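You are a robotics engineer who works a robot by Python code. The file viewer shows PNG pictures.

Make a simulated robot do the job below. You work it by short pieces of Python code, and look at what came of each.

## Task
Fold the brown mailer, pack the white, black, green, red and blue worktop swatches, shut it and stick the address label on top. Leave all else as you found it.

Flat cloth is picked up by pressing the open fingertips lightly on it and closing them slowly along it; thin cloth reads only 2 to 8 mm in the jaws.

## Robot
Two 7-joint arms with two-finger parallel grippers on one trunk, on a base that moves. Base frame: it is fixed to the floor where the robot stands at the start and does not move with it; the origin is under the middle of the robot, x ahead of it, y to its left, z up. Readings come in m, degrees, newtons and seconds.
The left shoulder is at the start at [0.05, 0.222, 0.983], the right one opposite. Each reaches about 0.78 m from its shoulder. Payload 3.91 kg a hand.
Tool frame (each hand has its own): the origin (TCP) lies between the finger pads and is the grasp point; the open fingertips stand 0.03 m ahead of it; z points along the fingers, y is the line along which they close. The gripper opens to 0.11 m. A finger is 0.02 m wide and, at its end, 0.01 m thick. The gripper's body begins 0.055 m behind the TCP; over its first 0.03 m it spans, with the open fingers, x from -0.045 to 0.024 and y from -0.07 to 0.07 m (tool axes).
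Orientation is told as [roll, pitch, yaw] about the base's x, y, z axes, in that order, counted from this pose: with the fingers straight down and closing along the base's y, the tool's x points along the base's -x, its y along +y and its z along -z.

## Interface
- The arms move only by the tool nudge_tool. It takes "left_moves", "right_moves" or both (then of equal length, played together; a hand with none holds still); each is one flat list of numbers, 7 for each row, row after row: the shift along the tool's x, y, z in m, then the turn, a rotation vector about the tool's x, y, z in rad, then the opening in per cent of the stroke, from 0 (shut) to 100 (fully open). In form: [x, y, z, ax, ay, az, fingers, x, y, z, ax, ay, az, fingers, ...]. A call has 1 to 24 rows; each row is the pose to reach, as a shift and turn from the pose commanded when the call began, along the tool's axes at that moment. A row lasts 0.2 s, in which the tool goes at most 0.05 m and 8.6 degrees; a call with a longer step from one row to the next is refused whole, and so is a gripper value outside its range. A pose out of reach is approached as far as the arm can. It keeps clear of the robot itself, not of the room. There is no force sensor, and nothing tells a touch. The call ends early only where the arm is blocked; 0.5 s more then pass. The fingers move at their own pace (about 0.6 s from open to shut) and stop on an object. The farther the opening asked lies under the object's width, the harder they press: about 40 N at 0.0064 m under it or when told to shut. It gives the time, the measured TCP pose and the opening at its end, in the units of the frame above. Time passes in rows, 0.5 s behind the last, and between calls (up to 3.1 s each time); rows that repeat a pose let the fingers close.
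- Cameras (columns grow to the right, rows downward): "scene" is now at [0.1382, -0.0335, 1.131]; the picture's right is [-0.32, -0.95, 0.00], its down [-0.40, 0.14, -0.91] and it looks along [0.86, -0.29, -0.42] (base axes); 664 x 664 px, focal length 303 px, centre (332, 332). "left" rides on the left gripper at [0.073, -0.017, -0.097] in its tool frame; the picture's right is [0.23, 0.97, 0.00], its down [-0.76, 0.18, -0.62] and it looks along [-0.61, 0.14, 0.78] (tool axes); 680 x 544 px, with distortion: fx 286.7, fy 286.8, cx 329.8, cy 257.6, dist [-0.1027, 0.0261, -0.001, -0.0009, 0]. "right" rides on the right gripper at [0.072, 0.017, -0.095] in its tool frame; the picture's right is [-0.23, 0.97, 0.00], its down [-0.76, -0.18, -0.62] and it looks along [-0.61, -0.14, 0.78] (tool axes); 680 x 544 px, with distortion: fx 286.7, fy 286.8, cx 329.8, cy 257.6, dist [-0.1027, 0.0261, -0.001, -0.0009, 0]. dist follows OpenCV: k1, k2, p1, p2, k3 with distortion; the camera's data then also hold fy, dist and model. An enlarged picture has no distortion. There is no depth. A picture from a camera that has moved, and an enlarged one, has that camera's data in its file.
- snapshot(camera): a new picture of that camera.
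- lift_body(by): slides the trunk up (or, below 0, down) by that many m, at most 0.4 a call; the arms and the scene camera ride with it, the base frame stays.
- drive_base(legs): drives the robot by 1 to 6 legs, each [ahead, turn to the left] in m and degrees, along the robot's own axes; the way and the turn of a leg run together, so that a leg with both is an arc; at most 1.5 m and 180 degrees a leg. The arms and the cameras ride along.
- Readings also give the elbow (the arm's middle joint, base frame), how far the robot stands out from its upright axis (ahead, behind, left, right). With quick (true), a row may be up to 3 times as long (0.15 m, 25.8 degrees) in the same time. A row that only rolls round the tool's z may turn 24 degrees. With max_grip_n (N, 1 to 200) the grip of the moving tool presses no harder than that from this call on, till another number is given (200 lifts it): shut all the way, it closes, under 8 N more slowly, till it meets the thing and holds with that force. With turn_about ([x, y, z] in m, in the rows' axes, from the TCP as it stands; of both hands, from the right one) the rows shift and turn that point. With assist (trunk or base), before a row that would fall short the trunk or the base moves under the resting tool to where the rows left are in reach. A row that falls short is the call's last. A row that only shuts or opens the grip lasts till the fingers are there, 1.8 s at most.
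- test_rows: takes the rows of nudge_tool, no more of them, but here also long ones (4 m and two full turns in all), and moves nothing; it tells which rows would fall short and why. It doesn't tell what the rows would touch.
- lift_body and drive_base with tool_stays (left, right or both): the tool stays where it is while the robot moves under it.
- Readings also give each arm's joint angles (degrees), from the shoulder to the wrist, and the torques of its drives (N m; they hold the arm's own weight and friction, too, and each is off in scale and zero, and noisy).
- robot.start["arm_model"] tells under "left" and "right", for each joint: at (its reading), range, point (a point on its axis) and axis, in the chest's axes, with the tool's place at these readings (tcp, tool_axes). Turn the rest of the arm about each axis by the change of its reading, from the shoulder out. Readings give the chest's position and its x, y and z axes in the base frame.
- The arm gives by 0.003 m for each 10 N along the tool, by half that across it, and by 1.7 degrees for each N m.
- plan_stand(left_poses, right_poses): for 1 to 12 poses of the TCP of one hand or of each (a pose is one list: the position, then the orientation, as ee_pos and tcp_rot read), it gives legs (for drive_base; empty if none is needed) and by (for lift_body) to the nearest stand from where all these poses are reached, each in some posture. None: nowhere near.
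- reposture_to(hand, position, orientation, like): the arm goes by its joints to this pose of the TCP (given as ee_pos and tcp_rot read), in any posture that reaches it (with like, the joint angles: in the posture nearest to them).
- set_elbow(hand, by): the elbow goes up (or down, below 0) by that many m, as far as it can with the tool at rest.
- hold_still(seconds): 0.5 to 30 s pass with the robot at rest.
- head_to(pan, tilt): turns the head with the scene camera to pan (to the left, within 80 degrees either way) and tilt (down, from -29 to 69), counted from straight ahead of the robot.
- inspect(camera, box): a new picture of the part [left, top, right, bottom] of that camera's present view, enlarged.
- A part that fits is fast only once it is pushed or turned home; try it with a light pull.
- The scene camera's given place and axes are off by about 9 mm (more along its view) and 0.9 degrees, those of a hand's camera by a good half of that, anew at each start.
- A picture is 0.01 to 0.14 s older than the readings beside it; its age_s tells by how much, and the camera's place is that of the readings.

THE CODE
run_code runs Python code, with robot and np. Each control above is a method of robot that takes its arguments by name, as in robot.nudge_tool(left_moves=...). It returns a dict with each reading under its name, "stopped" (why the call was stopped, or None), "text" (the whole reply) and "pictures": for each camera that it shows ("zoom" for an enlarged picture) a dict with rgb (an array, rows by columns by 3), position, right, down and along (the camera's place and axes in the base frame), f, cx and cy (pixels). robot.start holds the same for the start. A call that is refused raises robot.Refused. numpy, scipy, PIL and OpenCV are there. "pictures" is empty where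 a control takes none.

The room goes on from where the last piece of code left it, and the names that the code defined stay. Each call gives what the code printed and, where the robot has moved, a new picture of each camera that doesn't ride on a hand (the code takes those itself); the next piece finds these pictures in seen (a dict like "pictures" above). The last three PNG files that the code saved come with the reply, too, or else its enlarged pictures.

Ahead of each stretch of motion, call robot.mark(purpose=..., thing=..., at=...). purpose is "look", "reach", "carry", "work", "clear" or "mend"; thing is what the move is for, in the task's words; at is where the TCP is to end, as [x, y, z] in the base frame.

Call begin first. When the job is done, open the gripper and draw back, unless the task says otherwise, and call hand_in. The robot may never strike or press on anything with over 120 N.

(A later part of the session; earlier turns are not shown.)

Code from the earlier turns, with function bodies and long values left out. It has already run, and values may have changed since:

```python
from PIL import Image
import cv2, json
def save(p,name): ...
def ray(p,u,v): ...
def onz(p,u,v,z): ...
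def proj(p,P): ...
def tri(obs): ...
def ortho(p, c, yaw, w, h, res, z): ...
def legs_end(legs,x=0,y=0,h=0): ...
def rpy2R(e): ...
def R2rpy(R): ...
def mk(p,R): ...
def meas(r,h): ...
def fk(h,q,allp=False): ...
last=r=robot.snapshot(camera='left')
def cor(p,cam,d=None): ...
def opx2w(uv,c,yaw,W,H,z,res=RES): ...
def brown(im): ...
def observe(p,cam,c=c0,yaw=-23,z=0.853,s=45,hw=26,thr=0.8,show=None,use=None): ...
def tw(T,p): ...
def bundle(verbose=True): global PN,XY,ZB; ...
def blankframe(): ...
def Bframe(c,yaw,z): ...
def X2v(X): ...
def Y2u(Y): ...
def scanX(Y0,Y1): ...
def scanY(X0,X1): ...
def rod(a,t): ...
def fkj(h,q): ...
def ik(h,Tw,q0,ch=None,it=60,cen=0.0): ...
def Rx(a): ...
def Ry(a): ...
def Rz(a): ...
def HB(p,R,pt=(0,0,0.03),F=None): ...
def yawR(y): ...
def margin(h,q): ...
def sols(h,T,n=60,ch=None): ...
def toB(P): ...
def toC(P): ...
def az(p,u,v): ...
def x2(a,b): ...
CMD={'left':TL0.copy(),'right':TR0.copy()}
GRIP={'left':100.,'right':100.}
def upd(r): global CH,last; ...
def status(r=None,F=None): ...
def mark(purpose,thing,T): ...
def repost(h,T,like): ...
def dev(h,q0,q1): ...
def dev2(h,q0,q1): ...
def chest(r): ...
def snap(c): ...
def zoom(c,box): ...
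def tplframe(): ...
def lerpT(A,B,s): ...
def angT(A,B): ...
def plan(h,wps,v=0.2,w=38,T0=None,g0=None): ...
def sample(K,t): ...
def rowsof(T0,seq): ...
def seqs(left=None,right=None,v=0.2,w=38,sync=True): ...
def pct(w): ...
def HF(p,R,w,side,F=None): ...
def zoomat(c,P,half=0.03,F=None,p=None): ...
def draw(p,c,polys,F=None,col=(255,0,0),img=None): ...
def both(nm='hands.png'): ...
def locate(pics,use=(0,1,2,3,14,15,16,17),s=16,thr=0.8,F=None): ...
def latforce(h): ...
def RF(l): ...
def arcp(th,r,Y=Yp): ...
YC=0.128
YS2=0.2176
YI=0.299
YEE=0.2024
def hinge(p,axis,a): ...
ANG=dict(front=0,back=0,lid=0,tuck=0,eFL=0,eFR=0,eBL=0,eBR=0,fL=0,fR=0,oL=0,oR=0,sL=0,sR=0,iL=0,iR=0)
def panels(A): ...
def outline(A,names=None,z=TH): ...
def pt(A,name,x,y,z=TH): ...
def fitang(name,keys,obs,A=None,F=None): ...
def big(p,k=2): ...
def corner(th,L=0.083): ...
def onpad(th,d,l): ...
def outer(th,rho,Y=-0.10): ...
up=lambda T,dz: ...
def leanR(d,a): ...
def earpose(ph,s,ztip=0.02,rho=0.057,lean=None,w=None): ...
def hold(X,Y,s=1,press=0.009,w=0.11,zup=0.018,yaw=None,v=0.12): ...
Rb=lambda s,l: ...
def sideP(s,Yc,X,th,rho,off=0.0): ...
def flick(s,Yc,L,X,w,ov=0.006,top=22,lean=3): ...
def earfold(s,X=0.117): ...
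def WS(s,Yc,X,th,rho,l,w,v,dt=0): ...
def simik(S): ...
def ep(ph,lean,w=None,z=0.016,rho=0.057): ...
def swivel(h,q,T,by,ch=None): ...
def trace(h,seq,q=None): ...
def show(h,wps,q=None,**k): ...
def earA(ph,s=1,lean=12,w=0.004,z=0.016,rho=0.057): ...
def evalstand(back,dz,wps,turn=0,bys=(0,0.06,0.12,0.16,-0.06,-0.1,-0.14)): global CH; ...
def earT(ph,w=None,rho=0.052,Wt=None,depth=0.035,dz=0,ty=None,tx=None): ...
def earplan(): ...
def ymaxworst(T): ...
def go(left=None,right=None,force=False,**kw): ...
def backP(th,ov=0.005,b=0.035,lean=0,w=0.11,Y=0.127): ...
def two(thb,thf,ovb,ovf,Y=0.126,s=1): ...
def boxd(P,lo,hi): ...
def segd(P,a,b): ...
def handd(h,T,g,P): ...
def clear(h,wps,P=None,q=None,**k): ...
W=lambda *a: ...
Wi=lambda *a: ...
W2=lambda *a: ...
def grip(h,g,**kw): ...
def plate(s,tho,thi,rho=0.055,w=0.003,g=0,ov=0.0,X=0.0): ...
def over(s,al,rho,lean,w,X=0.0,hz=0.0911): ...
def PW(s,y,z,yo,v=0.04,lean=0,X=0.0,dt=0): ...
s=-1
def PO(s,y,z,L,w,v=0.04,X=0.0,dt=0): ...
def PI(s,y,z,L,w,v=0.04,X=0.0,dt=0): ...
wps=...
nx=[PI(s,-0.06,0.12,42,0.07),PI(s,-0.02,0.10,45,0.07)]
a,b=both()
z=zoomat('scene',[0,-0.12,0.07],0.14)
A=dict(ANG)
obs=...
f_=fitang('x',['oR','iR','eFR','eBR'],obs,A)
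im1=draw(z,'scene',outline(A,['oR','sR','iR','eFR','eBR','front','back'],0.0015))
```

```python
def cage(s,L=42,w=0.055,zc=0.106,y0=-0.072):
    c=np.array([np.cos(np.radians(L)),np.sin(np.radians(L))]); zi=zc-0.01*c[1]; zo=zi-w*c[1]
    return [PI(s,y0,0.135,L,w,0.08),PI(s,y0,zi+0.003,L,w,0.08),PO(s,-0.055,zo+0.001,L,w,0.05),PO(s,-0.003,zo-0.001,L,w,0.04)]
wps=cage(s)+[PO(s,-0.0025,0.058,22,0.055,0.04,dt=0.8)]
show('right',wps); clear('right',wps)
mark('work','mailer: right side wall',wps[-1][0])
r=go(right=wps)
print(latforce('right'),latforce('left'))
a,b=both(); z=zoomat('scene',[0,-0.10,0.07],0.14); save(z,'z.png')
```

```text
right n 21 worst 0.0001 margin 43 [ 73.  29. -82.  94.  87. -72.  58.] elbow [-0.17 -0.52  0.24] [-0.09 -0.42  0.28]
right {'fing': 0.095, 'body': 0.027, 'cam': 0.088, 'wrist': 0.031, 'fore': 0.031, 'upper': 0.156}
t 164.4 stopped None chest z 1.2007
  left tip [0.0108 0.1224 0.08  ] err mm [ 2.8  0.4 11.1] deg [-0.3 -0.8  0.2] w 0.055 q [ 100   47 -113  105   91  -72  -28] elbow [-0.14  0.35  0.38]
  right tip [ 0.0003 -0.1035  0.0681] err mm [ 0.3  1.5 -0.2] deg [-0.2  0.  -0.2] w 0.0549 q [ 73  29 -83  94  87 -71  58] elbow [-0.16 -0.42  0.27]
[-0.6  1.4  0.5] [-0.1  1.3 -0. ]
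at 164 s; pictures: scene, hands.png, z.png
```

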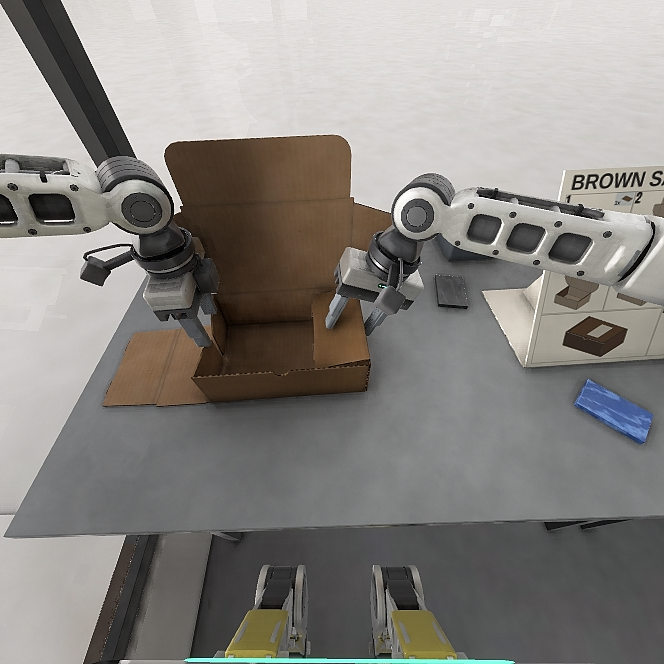

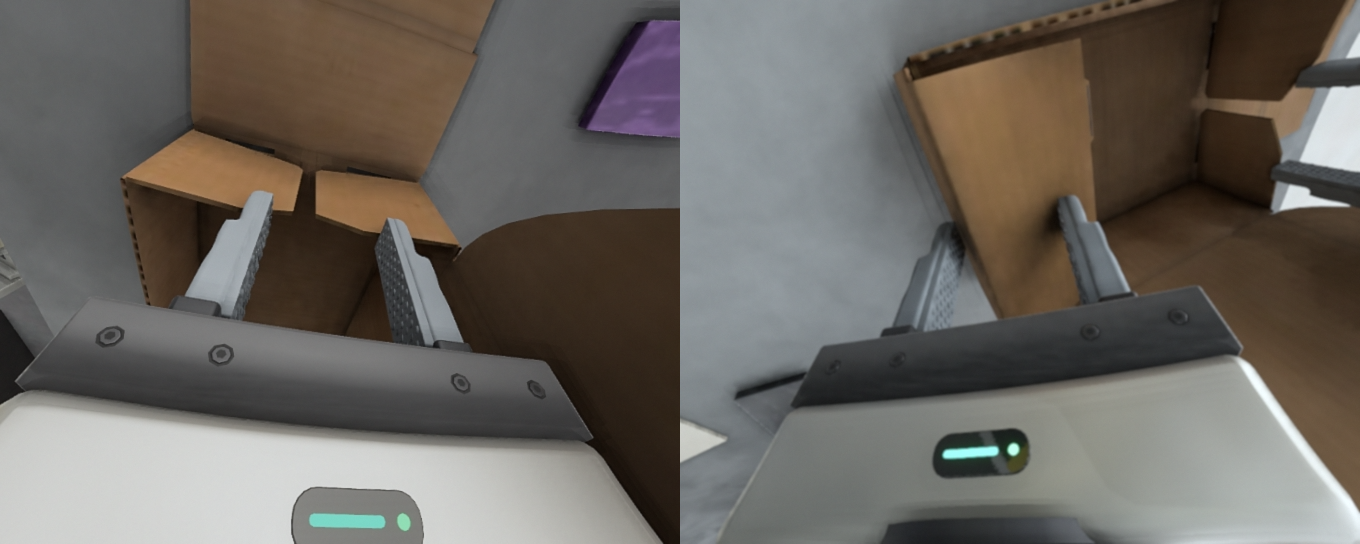

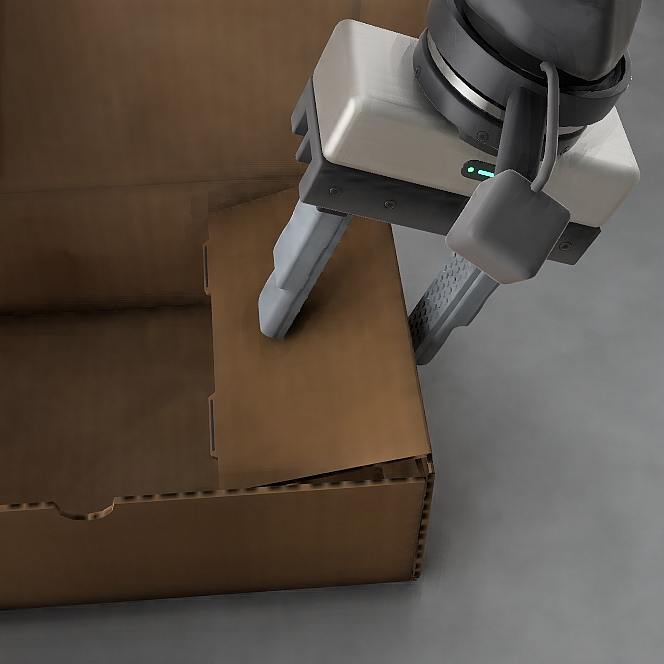

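```python
def rowsdirect(h,lst,**kw):
    "explicit rows: list of (T,grip%)"
    r=robot.nudge_tool(**{h+'_moves':rowsof(CMD[h],lst)},**kw); CMD[h],GRIP[h]=lst[-1][0].copy(),lst[-1][1]; upd(r)
    if r['stopped']:
        print('STOPPED',r['text'][:400])
        for k in CMD: CMD[k]=meas(last,k)
    status(); return r
tab=[(-0.003,0.056,17,0.055),(-0.003,0.054,12,0.055),(-0.003,0.051,7,0.055),(-0.0035,0.047,3,0.055),(-0.004,0.043,0,0.051),(-0.0045,0.040,0,0.047),(-0.0045,0.038,0,0.043),(-0.0045,0.036,0,0.039),
     (-0.0045,0.035,0,0.035),(-0.0045,0.034,0,0.031),(-0.0045,0.033,0,0.027),(-0.004,0.033,0,0.023),(-0.0035,0.033,0,0.019),(-0.003,0.033,0,0.015)]
lst=[PO(s,*t)[:2] for t in tab]
mark('work','mailer: right inner wall',lst[-1][0])
r=rowsdirect('right',lst)
print([l for l in r['text'].split('\n') if not l.startswith(('left_','right_','chest','trunk','robot x','stands','head'))])
print(latforce('right'),latforce('left'))
a,b=both(); z=zoomat('scene',[0,-0.11,0.05],0.11); save(z,'z.png')
```

```text
t 167.3 stopped None chest z 1.2007
  left tip [0.0109 0.1226 0.08  ] err mm [ 2.9  0.6 11.1] deg [-0.2 -0.9  0.2] w 0.0549 q [ 100   47 -113  105   91  -72  -28] elbow [-0.14  0.35  0.38]
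  right tip [ 0.0004 -0.1192  0.0351] err mm [0.4 4.3 2.1] deg [ 0.1 -0.1 -0.3] w 0.0157 q [ 78  18 -92  87  79 -84  66] elbow [-0.14 -0.37  0.29]
['time_s: 167.3', "right joints allow a turn about the tool's z of: [110.0, -230.0]"]
[-0.5  0.7  0. ] [-0.6  1.  -0. ]
at 168 s; pictures: scene, hands.png, z.png
```

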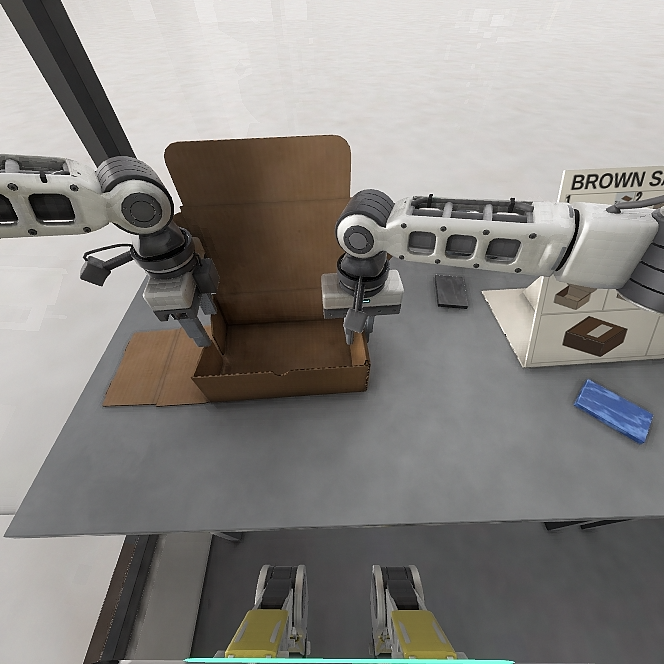

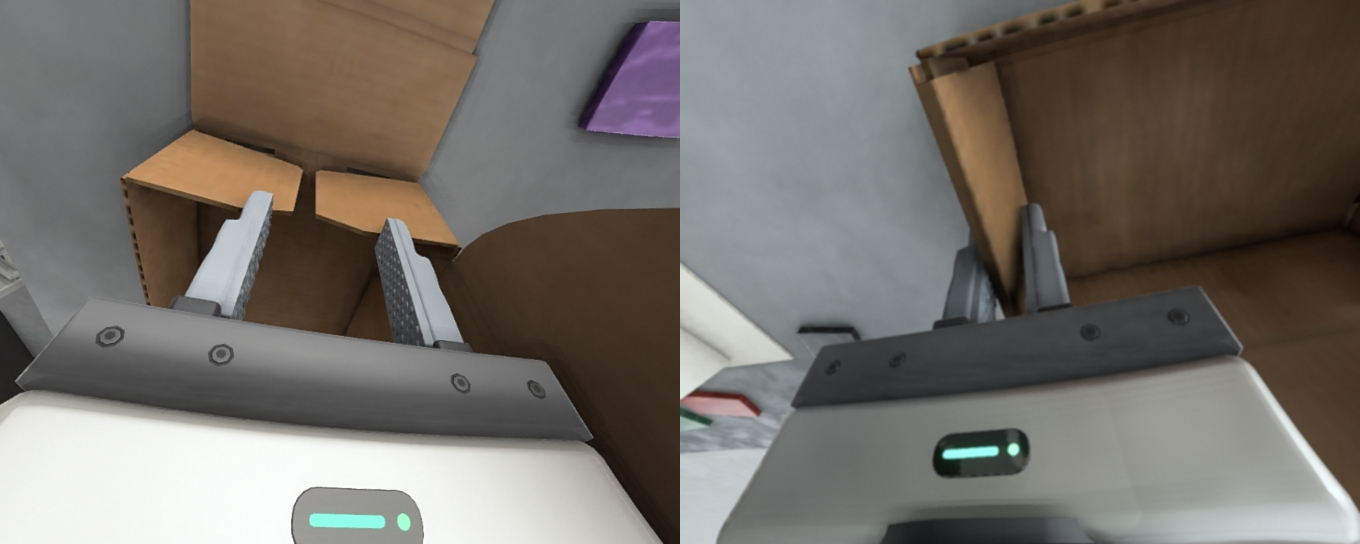

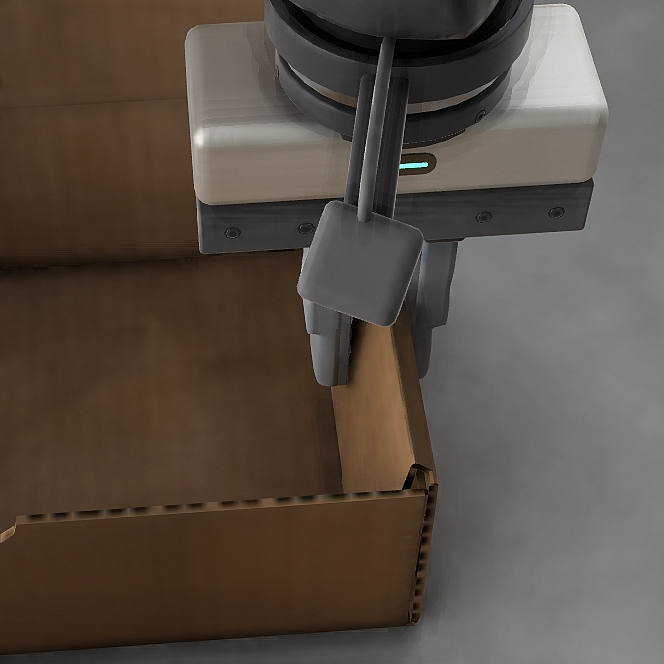

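```python
r=robot.snapshot(camera='right'); print([k for k in r if k not in('pictures','text')])
if 'right_ee_pos' in r: status(r)
z1=zoomat('scene',[-0.08,-0.125,0.07],0.03); z2=zoomat('right',[-0.075,-0.12,0.07],0.03)
A=dict(ANG); A.update(oR=90,sR=55,iR=115,eFR=90,eBR=90)
save(z1,'z1.png'); save(z2,'z2.png')
Image.fromarray(np.hstack([cv2.resize(draw(z1,'scene',outline(A,['oR','sR','iR','front'],0.0015)),(544,544)),draw(z2,'right',outline(A,['oR','sR','iR','front'],0.0015))])).save('z3.png')
```

```text
['stopped', 'taken']
Traceback (most recent call last):
  File "code90", line 7, in <module>
    Image.fromarray(np.hstack([cv2.resize(draw(z1,'scene',outline(A,['oR','sR','iR','front'],0.0015)),(544,544)),draw(z2,'right',outline(A,['oR','sR','iR','front'],0.0015))])).save('z3.png')
                    ~~~~~~~~~^^^^^^^^^^^^^^^^^^^^^^^^^^^^^^^^^^^^^^^^^^^^^^^^^^^^^^^^^^^^^^^^^^^^^^^^^^^^^^^^^^^^^^^^^^^^^^^^^^^^^^^^^^^^^^^^^^^^^^^^^^^^^^^^^^^^^^^^^^^^^^^^^
ValueError: all the input array dimensions except for the concatenation axis must match exactly, but along dimension 0, the array at index 0 has size 544 and the array at index 1 has size 545
at 168 s; pictures: z1.png, z2.png
```

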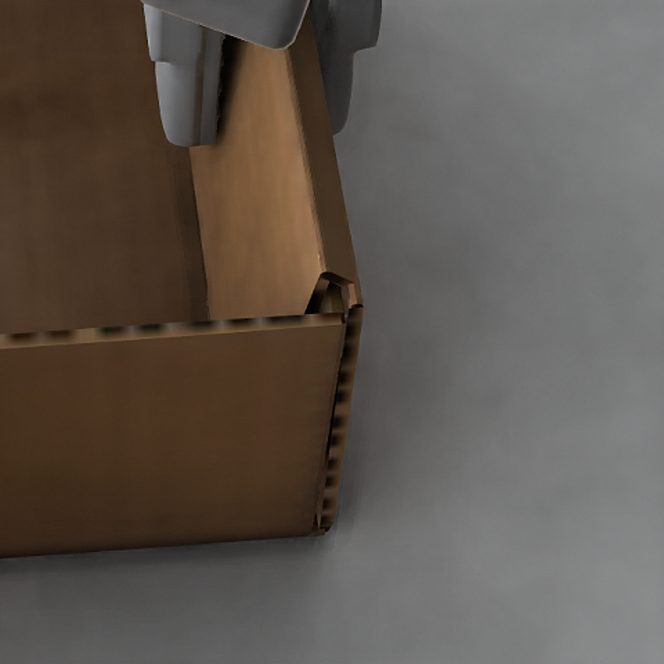

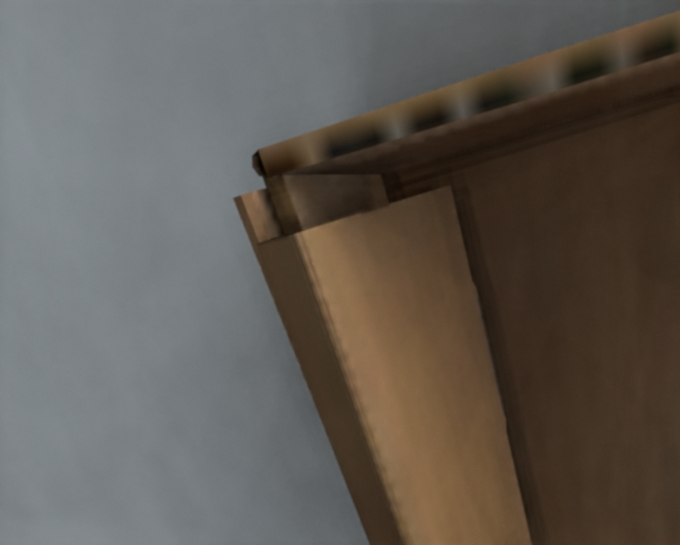

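```python
def hcat(*ims,H=600): return np.hstack([cv2.resize(i,(int(round(i.shape[1]*H/i.shape[0])),H),interpolation=cv2.INTER_AREA) for i in ims])
def put(im,name): Image.fromarray(im).save(name)
put(hcat(draw(z1,'scene',outline(A,['oR','sR','iR','front'],0.0015)),draw(z2,'right',outline(A,['oR','sR','iR','front'],0.0015))),'z3.png')
p=snap('right'); M=meas(last,'right'); print(toB(p['position']), toB(tw(M,[0.072,0.017,-0.095])), toB(tw(CMD['right'],[0.072,0.017,-0.095])))
```

```text
[[-0.0709 -0.1037  0.1609]] [[-0.0717 -0.1021  0.16  ]] [[-0.072  -0.1065  0.158 ]]
at 168 s; pictures: z3.png
```

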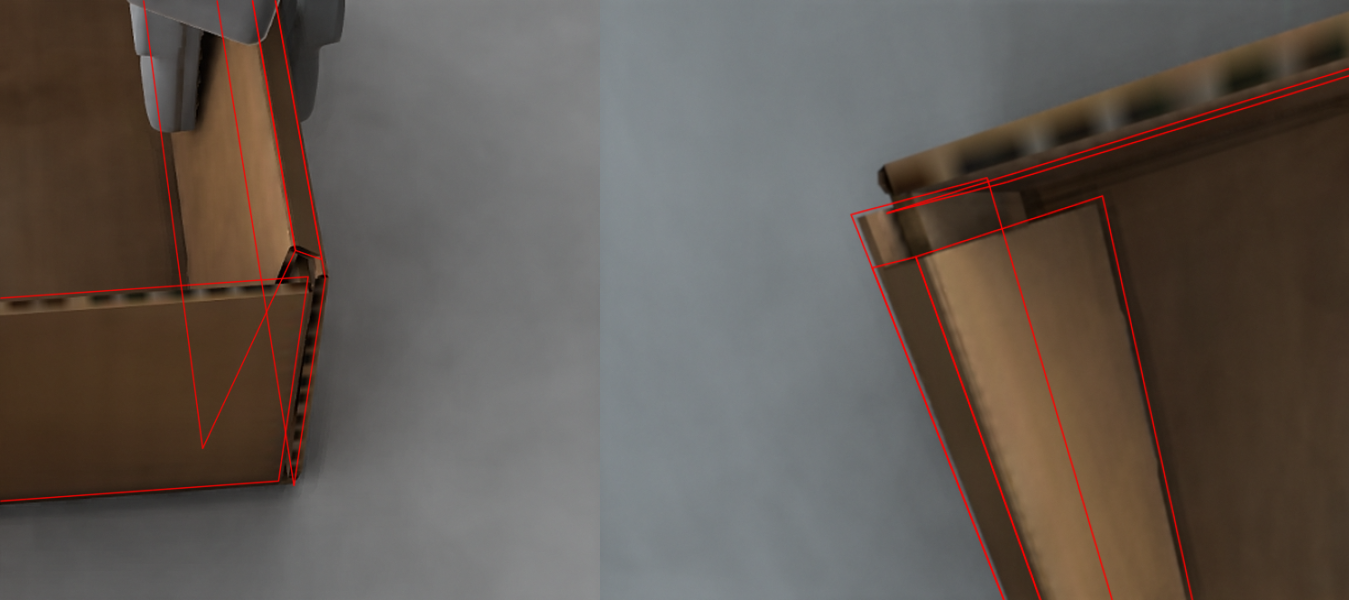

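```python
Tq=lambda z: HB([0,s*(YC-0.0042),z],Rb(s,0))
lst=[(Tq(0.033),pct(0.009)),(Tq(0.032),pct(0.004)),(Tq(0.030),pct(0.004)),(Tq(0.027),pct(0.004))]
mark('work','mailer: right inner wall tabs',lst[-1][0])
r=rowsdirect('right',lst)
print([l for l in r['text'].split('\n') if not l.startswith(('left_','right_','chest','trunk','robot x','stands','head'))])
print(latforce('right'),latforce('left'))
z1=zoomat('scene',[-0.06,-0.12,0.06],0.03); z2=zoomat('right',[-0.06,-0.12,0.04],0.045)
A.update(oR=90,sR=80,iR=100)
put(hcat(z1['rgb'],z2['rgb']),'z2.png')
put(hcat(draw(z1,'scene',outline(A,['oR','sR','iR','front'],0.0)),draw(z2,'right',outline(A,['oR','sR','iR','front'],0.0))),'z3.png')
```

```text
t 169.4 stopped None chest z 1.2003
  left tip [0.011  0.1226 0.0799] err mm [ 2.9  0.5 11. ] deg [-0.2 -1.1  0.3] w 0.0549 q [ 100   47 -113  105   91  -72  -28] elbow [-0.15  0.35  0.38]
  right tip [ 0.0005 -0.1244  0.0335] err mm [ 0.5 -0.6  6.5] deg [-0.2  0.  -0.2] w 0.0086 q [ 79  18 -93  88  79 -83  66] elbow [-0.13 -0.38  0.29]
['time_s: 169.4', "right joints allow a turn about the tool's z of: [110.0, -230.0]"]
[ 2.2  4.9 -0. ] [-2.1  1.2 -0.1]
at 169 s; pictures: scene, z2.png, z3.png
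```

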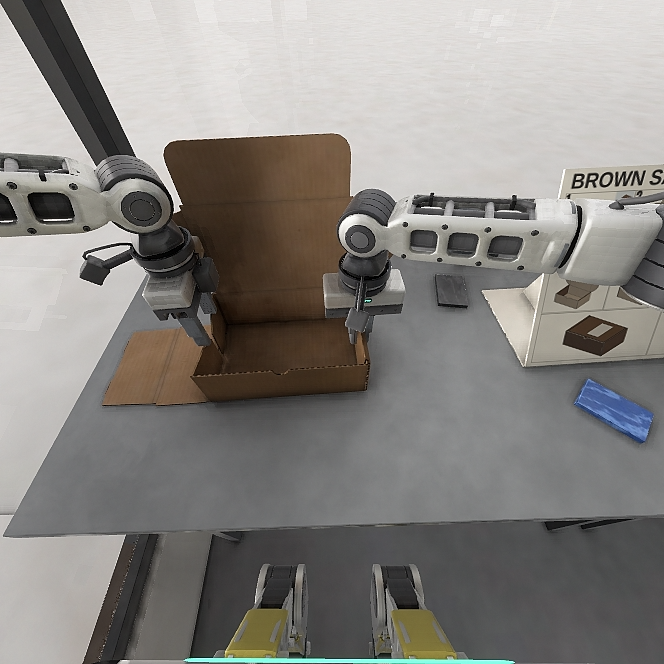

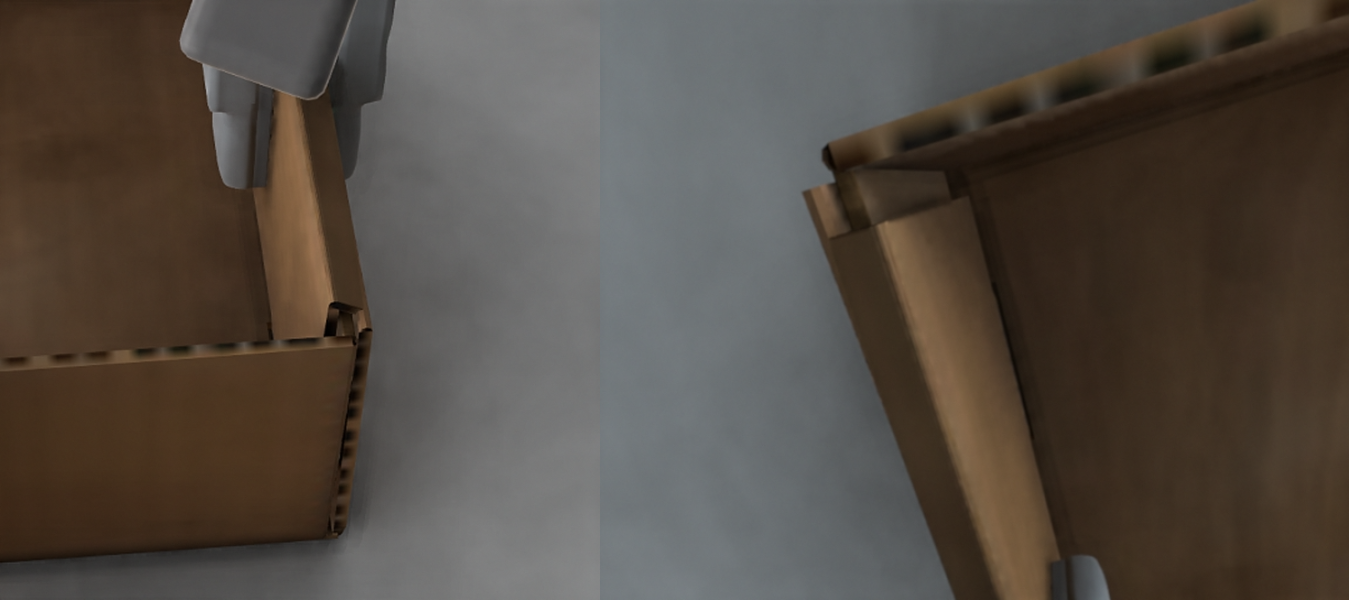

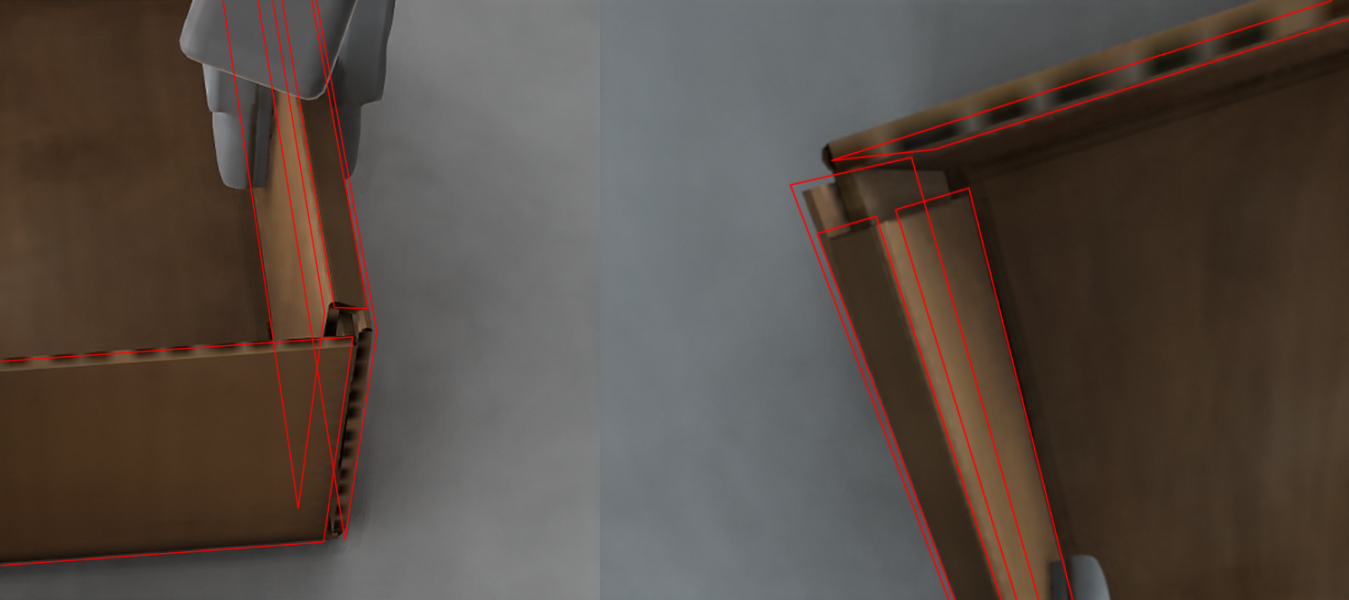

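```python
def enh(im,g=0.6,lo=None,hi=None):
    x=im.astype(float); lo=np.percentile(x,0.2) if lo is None else lo; hi=np.percentile(x,99.5) if hi is None else hi
    return (np.clip((x-lo)/(hi-lo),0,1)**g*255).astype(np.uint8)
z2=zoomat('right',[-0.043,-0.12,0.004],0.02); z1=zoomat('scene',[-0.08,-0.124,0.085],0.01)
zl=zoomat('left',[0,-0.12,0.02],0.05) if False else None
put(hcat(enh(z2['rgb']),enh(z1['rgb'])),'z2.png')
print({k:v for k,v in r.items() if k not in('pictures','text') and not k.startswith(('left','right'))})
```

```text
{'stopped': None, 'time_s': 169.4, 'trunk travel left (down, up)': [-0.444, 0.038], 'robot x, y, heading': [0.3873, 0.1372, -22.4], 'stands out': [0.495, 0.293, 0.496, 0.358], 'chest position': [0.3872, 0.1344, 1.2003], 'chest axes': [[0.9252, -0.3796, 0.0028], [0.3796, 0.9252, 0.0013], [-0.0031, -0.0001, 1.0]], 'head pan, tilt': [0.0, 52.0]}
at 169 s; pictures: z2.png
```

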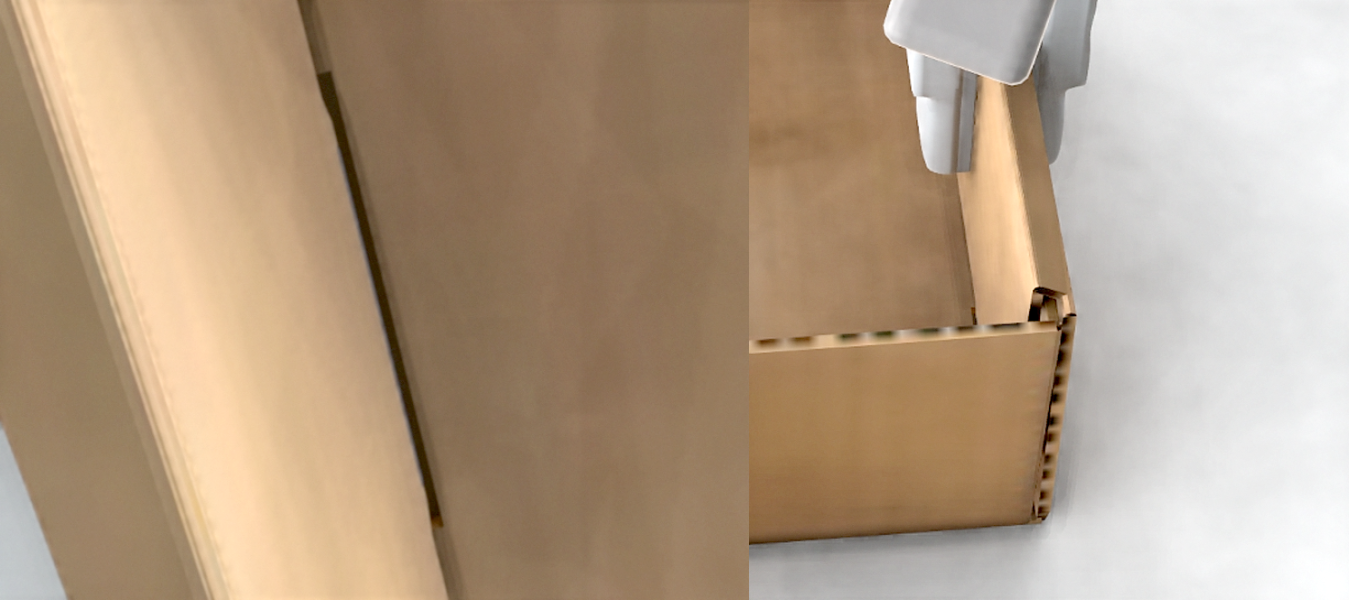

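```python
lst=[(Tq(0.027),pct(0.010)),PO(s,-0.002,0.029,0,0.014)[:2],PO(s,-0.002,0.033,0,0.018)[:2]]
mark('work','mailer: check right tabs',lst[-1][0])
r=rowsdirect('right',lst)
z2=zoomat('right',[-0.043,-0.12,0.004],0.02); z1=zoomat('scene',[-0.08,-0.124,0.085],0.01)
put(hcat(enh(z2['rgb']),enh(z1['rgb'])),'z2.png')
```

```text
t 171.0 stopped None chest z 1.1997
  left tip [0.0121 0.1219 0.079 ] err mm [ 4.  -0.1 10.1] deg [-0.2 -0.8  0.2] w 0.0552 q [ 100   47 -113  105   92  -72  -28] elbow [-0.15  0.35  0.38]
  right tip [ 0.0006 -0.1193  0.0321] err mm [ 0.6  1.7 -0.9] deg [-0.1 -0.1 -0.1] w 0.018 q [ 78  18 -93  87  79 -83  66] elbow [-0.13 -0.37  0.29]
at 171 s; pictures: scene, z2.png
```

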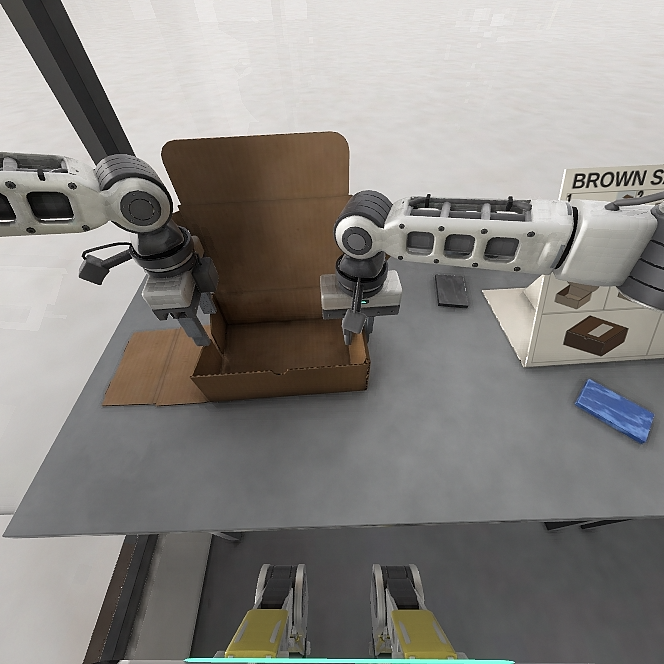

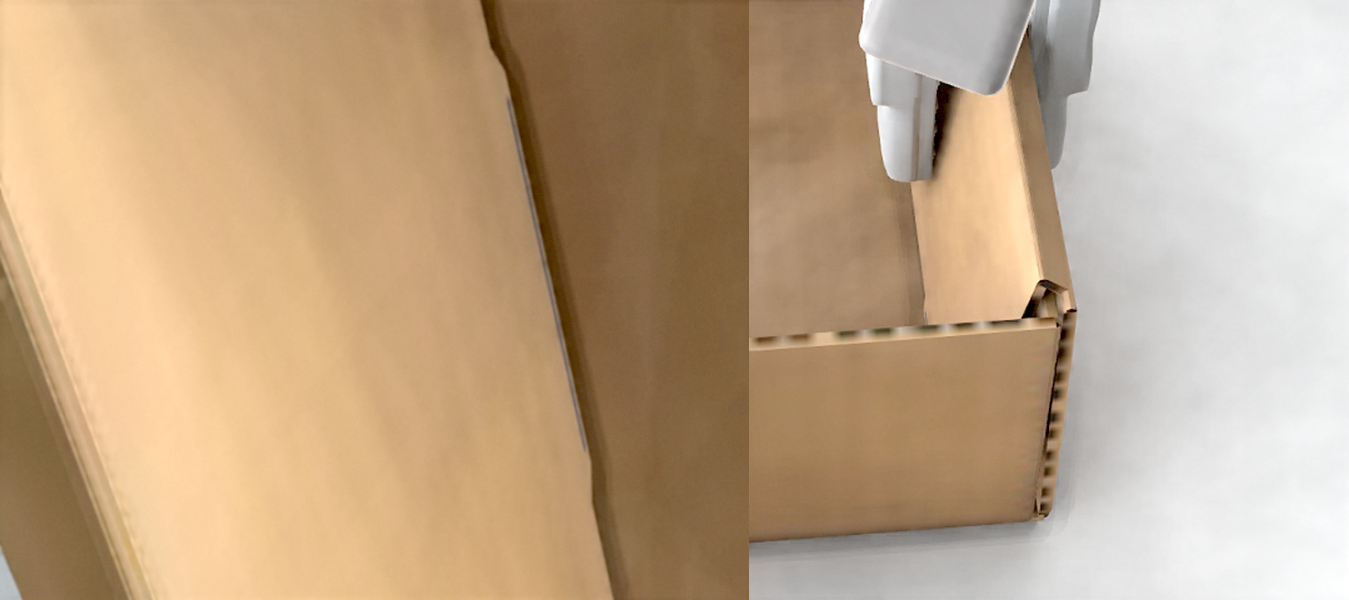

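```python
a,b=both()
def seat(s,X,z,t=15,y=0.0042): return HB([X,s*(YC-y),z],leanR([1,0],t)@yawR(0))
wps=[(seat(s,0.015,0.020,y=0.006),pct(0.018),0.04),(seat(s,0.015,0.016),pct(0.0075),0.02,0.6),(seat(s,0.015,-0.001),None,0.02)]
go(right=wps,test=True)
T=seat(s,0.015,0.010); print(toB(tw(T,[[0.024,0,-0.055],[0.085,0.02,-0.0845],[0.01,0,0.03],[0,0,-0.19]])))
```

```text
rows 10
 ik right worst 0.0000 margin 35 [ 76.  21. -99.  95.  60. -74.  77.] elbow [-0.08 -0.38  0.28] [-0.07 -0.37  0.29]
every row is in reach
[[-0.0302 -0.1238  0.0859]
 [-0.0967 -0.1038  0.0986]
 [ 0.0053 -0.1238  0.0074]
 [-0.0419 -0.1238  0.2225]]
at 171 s; pictures: scene, hands.png
```

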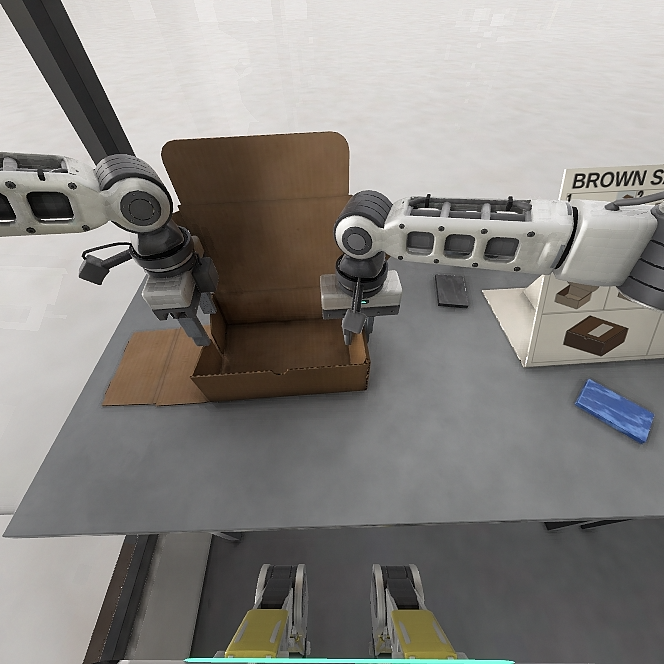

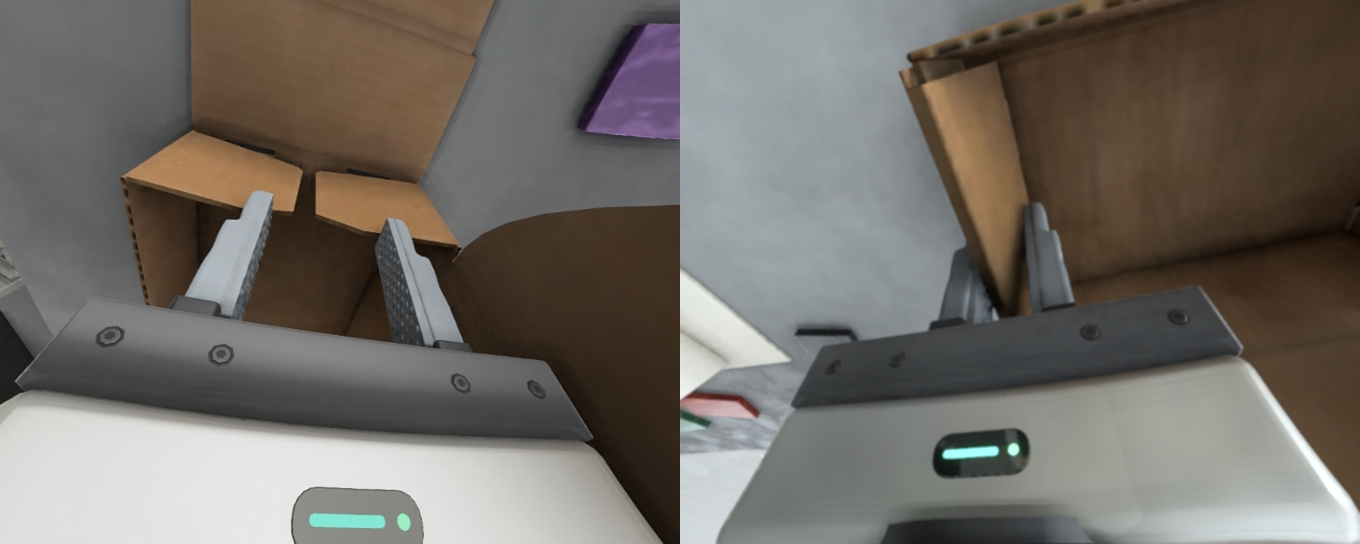

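```python
lst=[(seat(s,0.004,0.029,t=5,y=0.0065),pct(0.018)),(seat(s,0.009,0.025,t=10,y=0.0065),pct(0.018)),(seat(s,0.015,0.021,y=0.006),pct(0.018)),(seat(s,0.015,0.018,y=0.005),pct(0.013)),
     (seat(s,0.015,0.015),pct(0.008)),(seat(s,0.015,0.011),pct(0.008)),(seat(s,0.015,0.007),pct(0.008)),(seat(s,0.015,0.003),pct(0.008)),(seat(s,0.015,0.000),pct(0.008))]
mark('work','mailer: press right wall top, seat tabs',lst[-1][0])
r=rowsdirect('right',lst)
print([l for l in r['text'].split('\n') if not l.startswith(('left_','right_','chest','trunk','robot x','stands','head'))])
z2=zoomat('right',[-0.043,-0.12,0.004],0.02); z1=zoomat('scene',[-0.08,-0.124,0.085],0.01)
put(hcat(enh(z2['rgb']),enh(z1['rgb'])),'z2.png'); a,b=both()
```

```text
t 173.4 stopped None chest z 1.199
  left tip [0.0121 0.1216 0.0789] err mm [ 4.1 -0.4 10. ] deg [-0.2 -0.9  0.2] w 0.0552 q [ 100   47 -113  105   92  -72  -28] elbow [-0.15  0.35  0.38]
  right tip [ 0.0156 -0.1228  0.0101] err mm [ 0.6  1.  10.1] deg [-0.2 -0.   0.2] w 0.0091 q [ 76  21 -97  96  61 -76  76] elbow [-0.14 -0.39  0.28]
['time_s: 173.4', "right joints allow a turn about the tool's z of: [140.0, -260.0]"]
at 173 s; pictures: scene, z2.png, hands.png
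```

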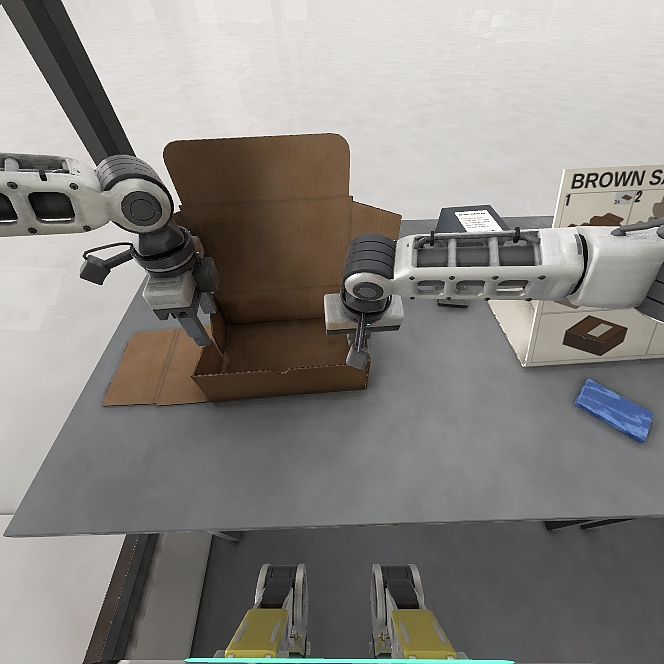

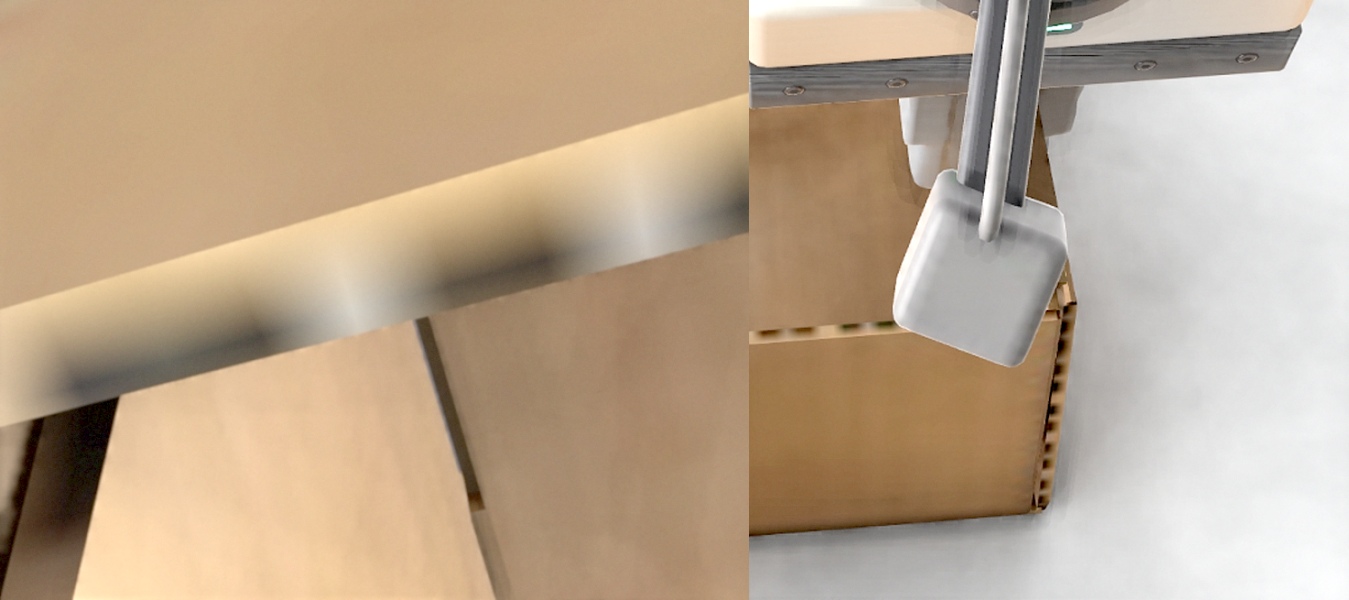

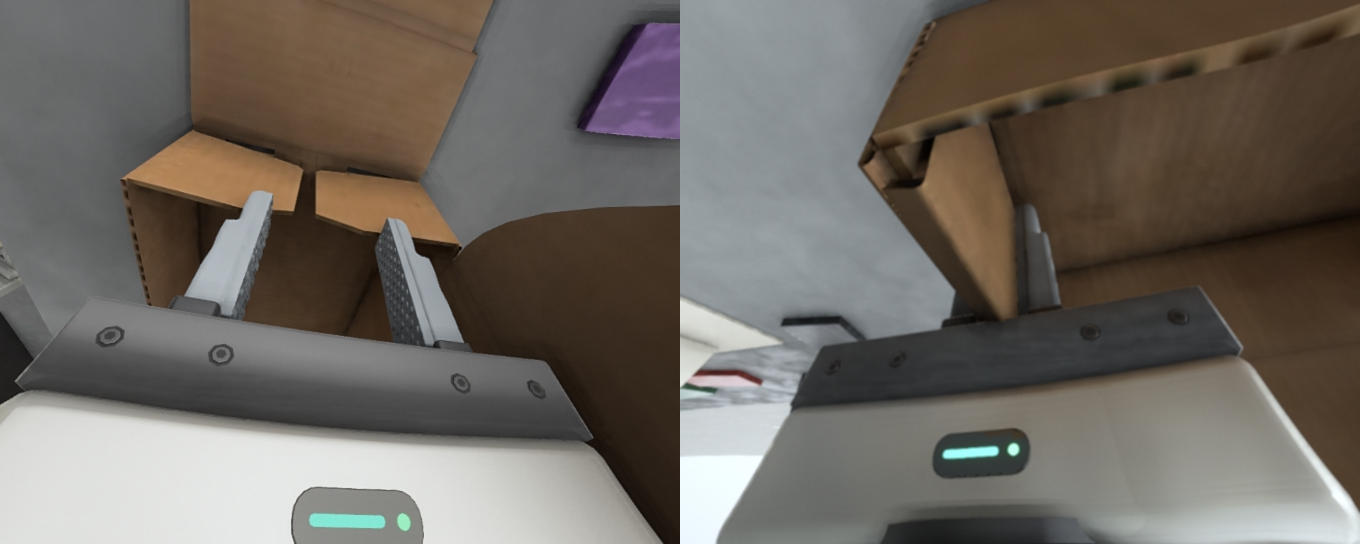

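```python
z2=zoom('right',[160,100,310,220])
o=[]
for sa in (65,90):
    A.update(oR=90,sR=sa,iR=180-sa); o.append(draw(z2,'right',outline(A,['oR','sR','iR','front'],0.0)+outline(A,['sR'],0.003)))
put(hcat(enh(z2['rgb']),*o,H=480),'z2.png')
z3=zoom('right',[290,120,390,230]); put(enh(z3['rgb']),'z3.png')
```

```text
at 173 s; pictures: z2.png, z3.png
```

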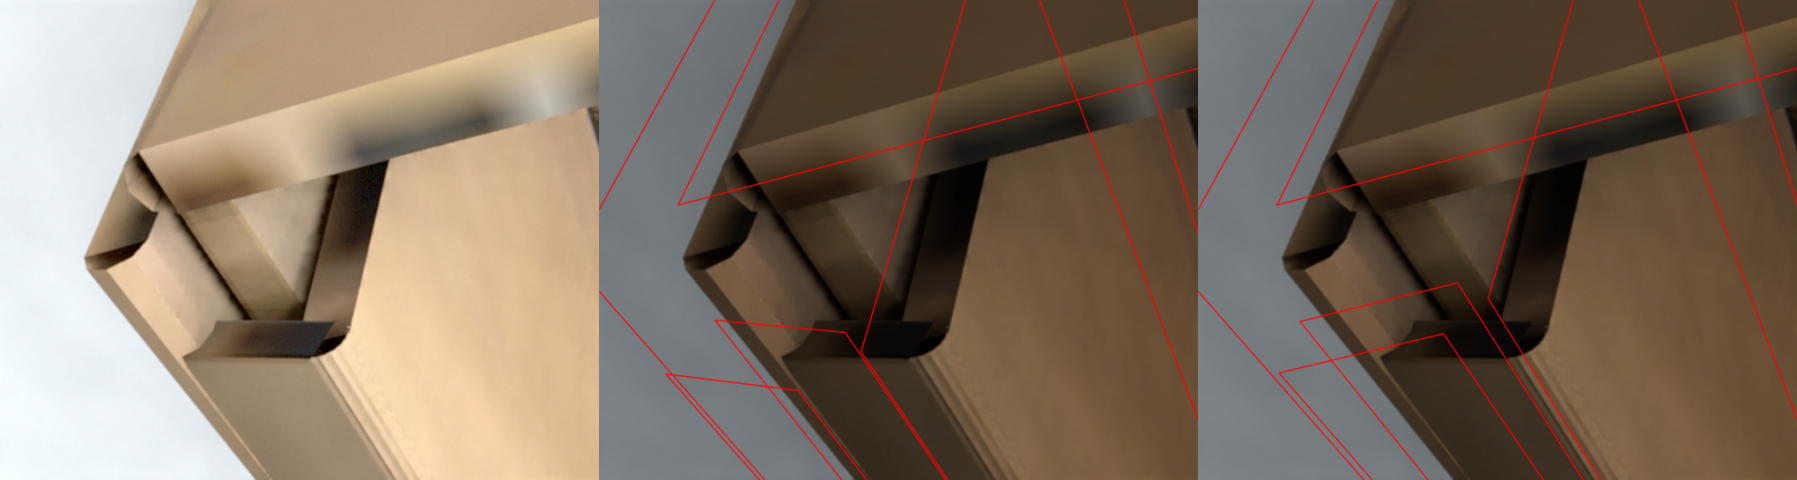

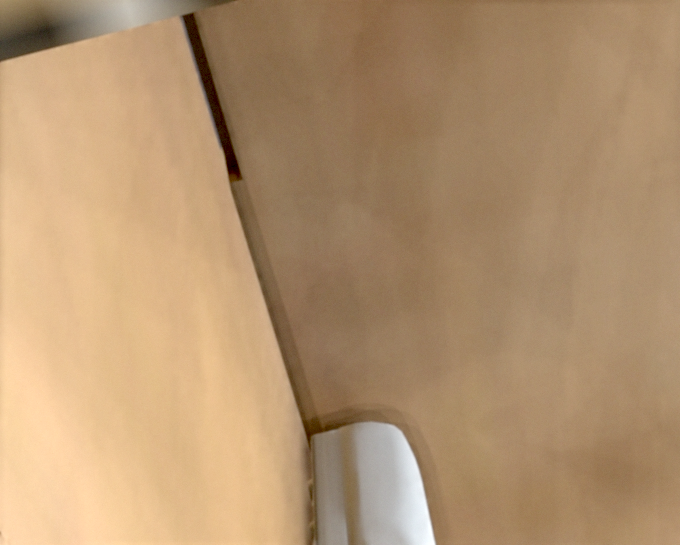

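```python
t0=np.array(last['right_joint torques'])
lst=[(seat(s,0.015,-0.002,y=0.005),pct(0.008)),(seat(s,0.015,-0.0035,y=0.005),pct(0.008))]
r=rowsdirect('right',lst)
print(t0,r['right_joint torques'])
z2=zoom('right',[160,100,310,220]); z3=zoom('right',[290,120,390,230]); put(hcat(enh(z2['rgb']),enh(z3['rgb'])),'z3.png')
```

```text
t 174.2 stopped None chest z 1.2014
  left tip [0.0121 0.1215 0.0789] err mm [ 4.1 -0.5 10. ] deg [-0.2 -0.9  0.2] w 0.0552 q [ 100   47 -113  104   91  -72  -28] elbow [-0.15  0.35  0.38]
  right tip [ 0.0155 -0.1227  0.0101] err mm [ 0.5  0.3 13.6] deg [-0.2 -0.   0.2] w 0.0091 q [ 77  21 -98  96  61 -75  76] elbow [-0.14 -0.39  0.28]
[ 4.14 -1.1   0.23 -0.76  0.22  1.24  0.12] [2.09, -2.65, -1.0, -0.63, 0.75, 1.66, 0.16]
at 174 s; pictures: scene, z3.png
```

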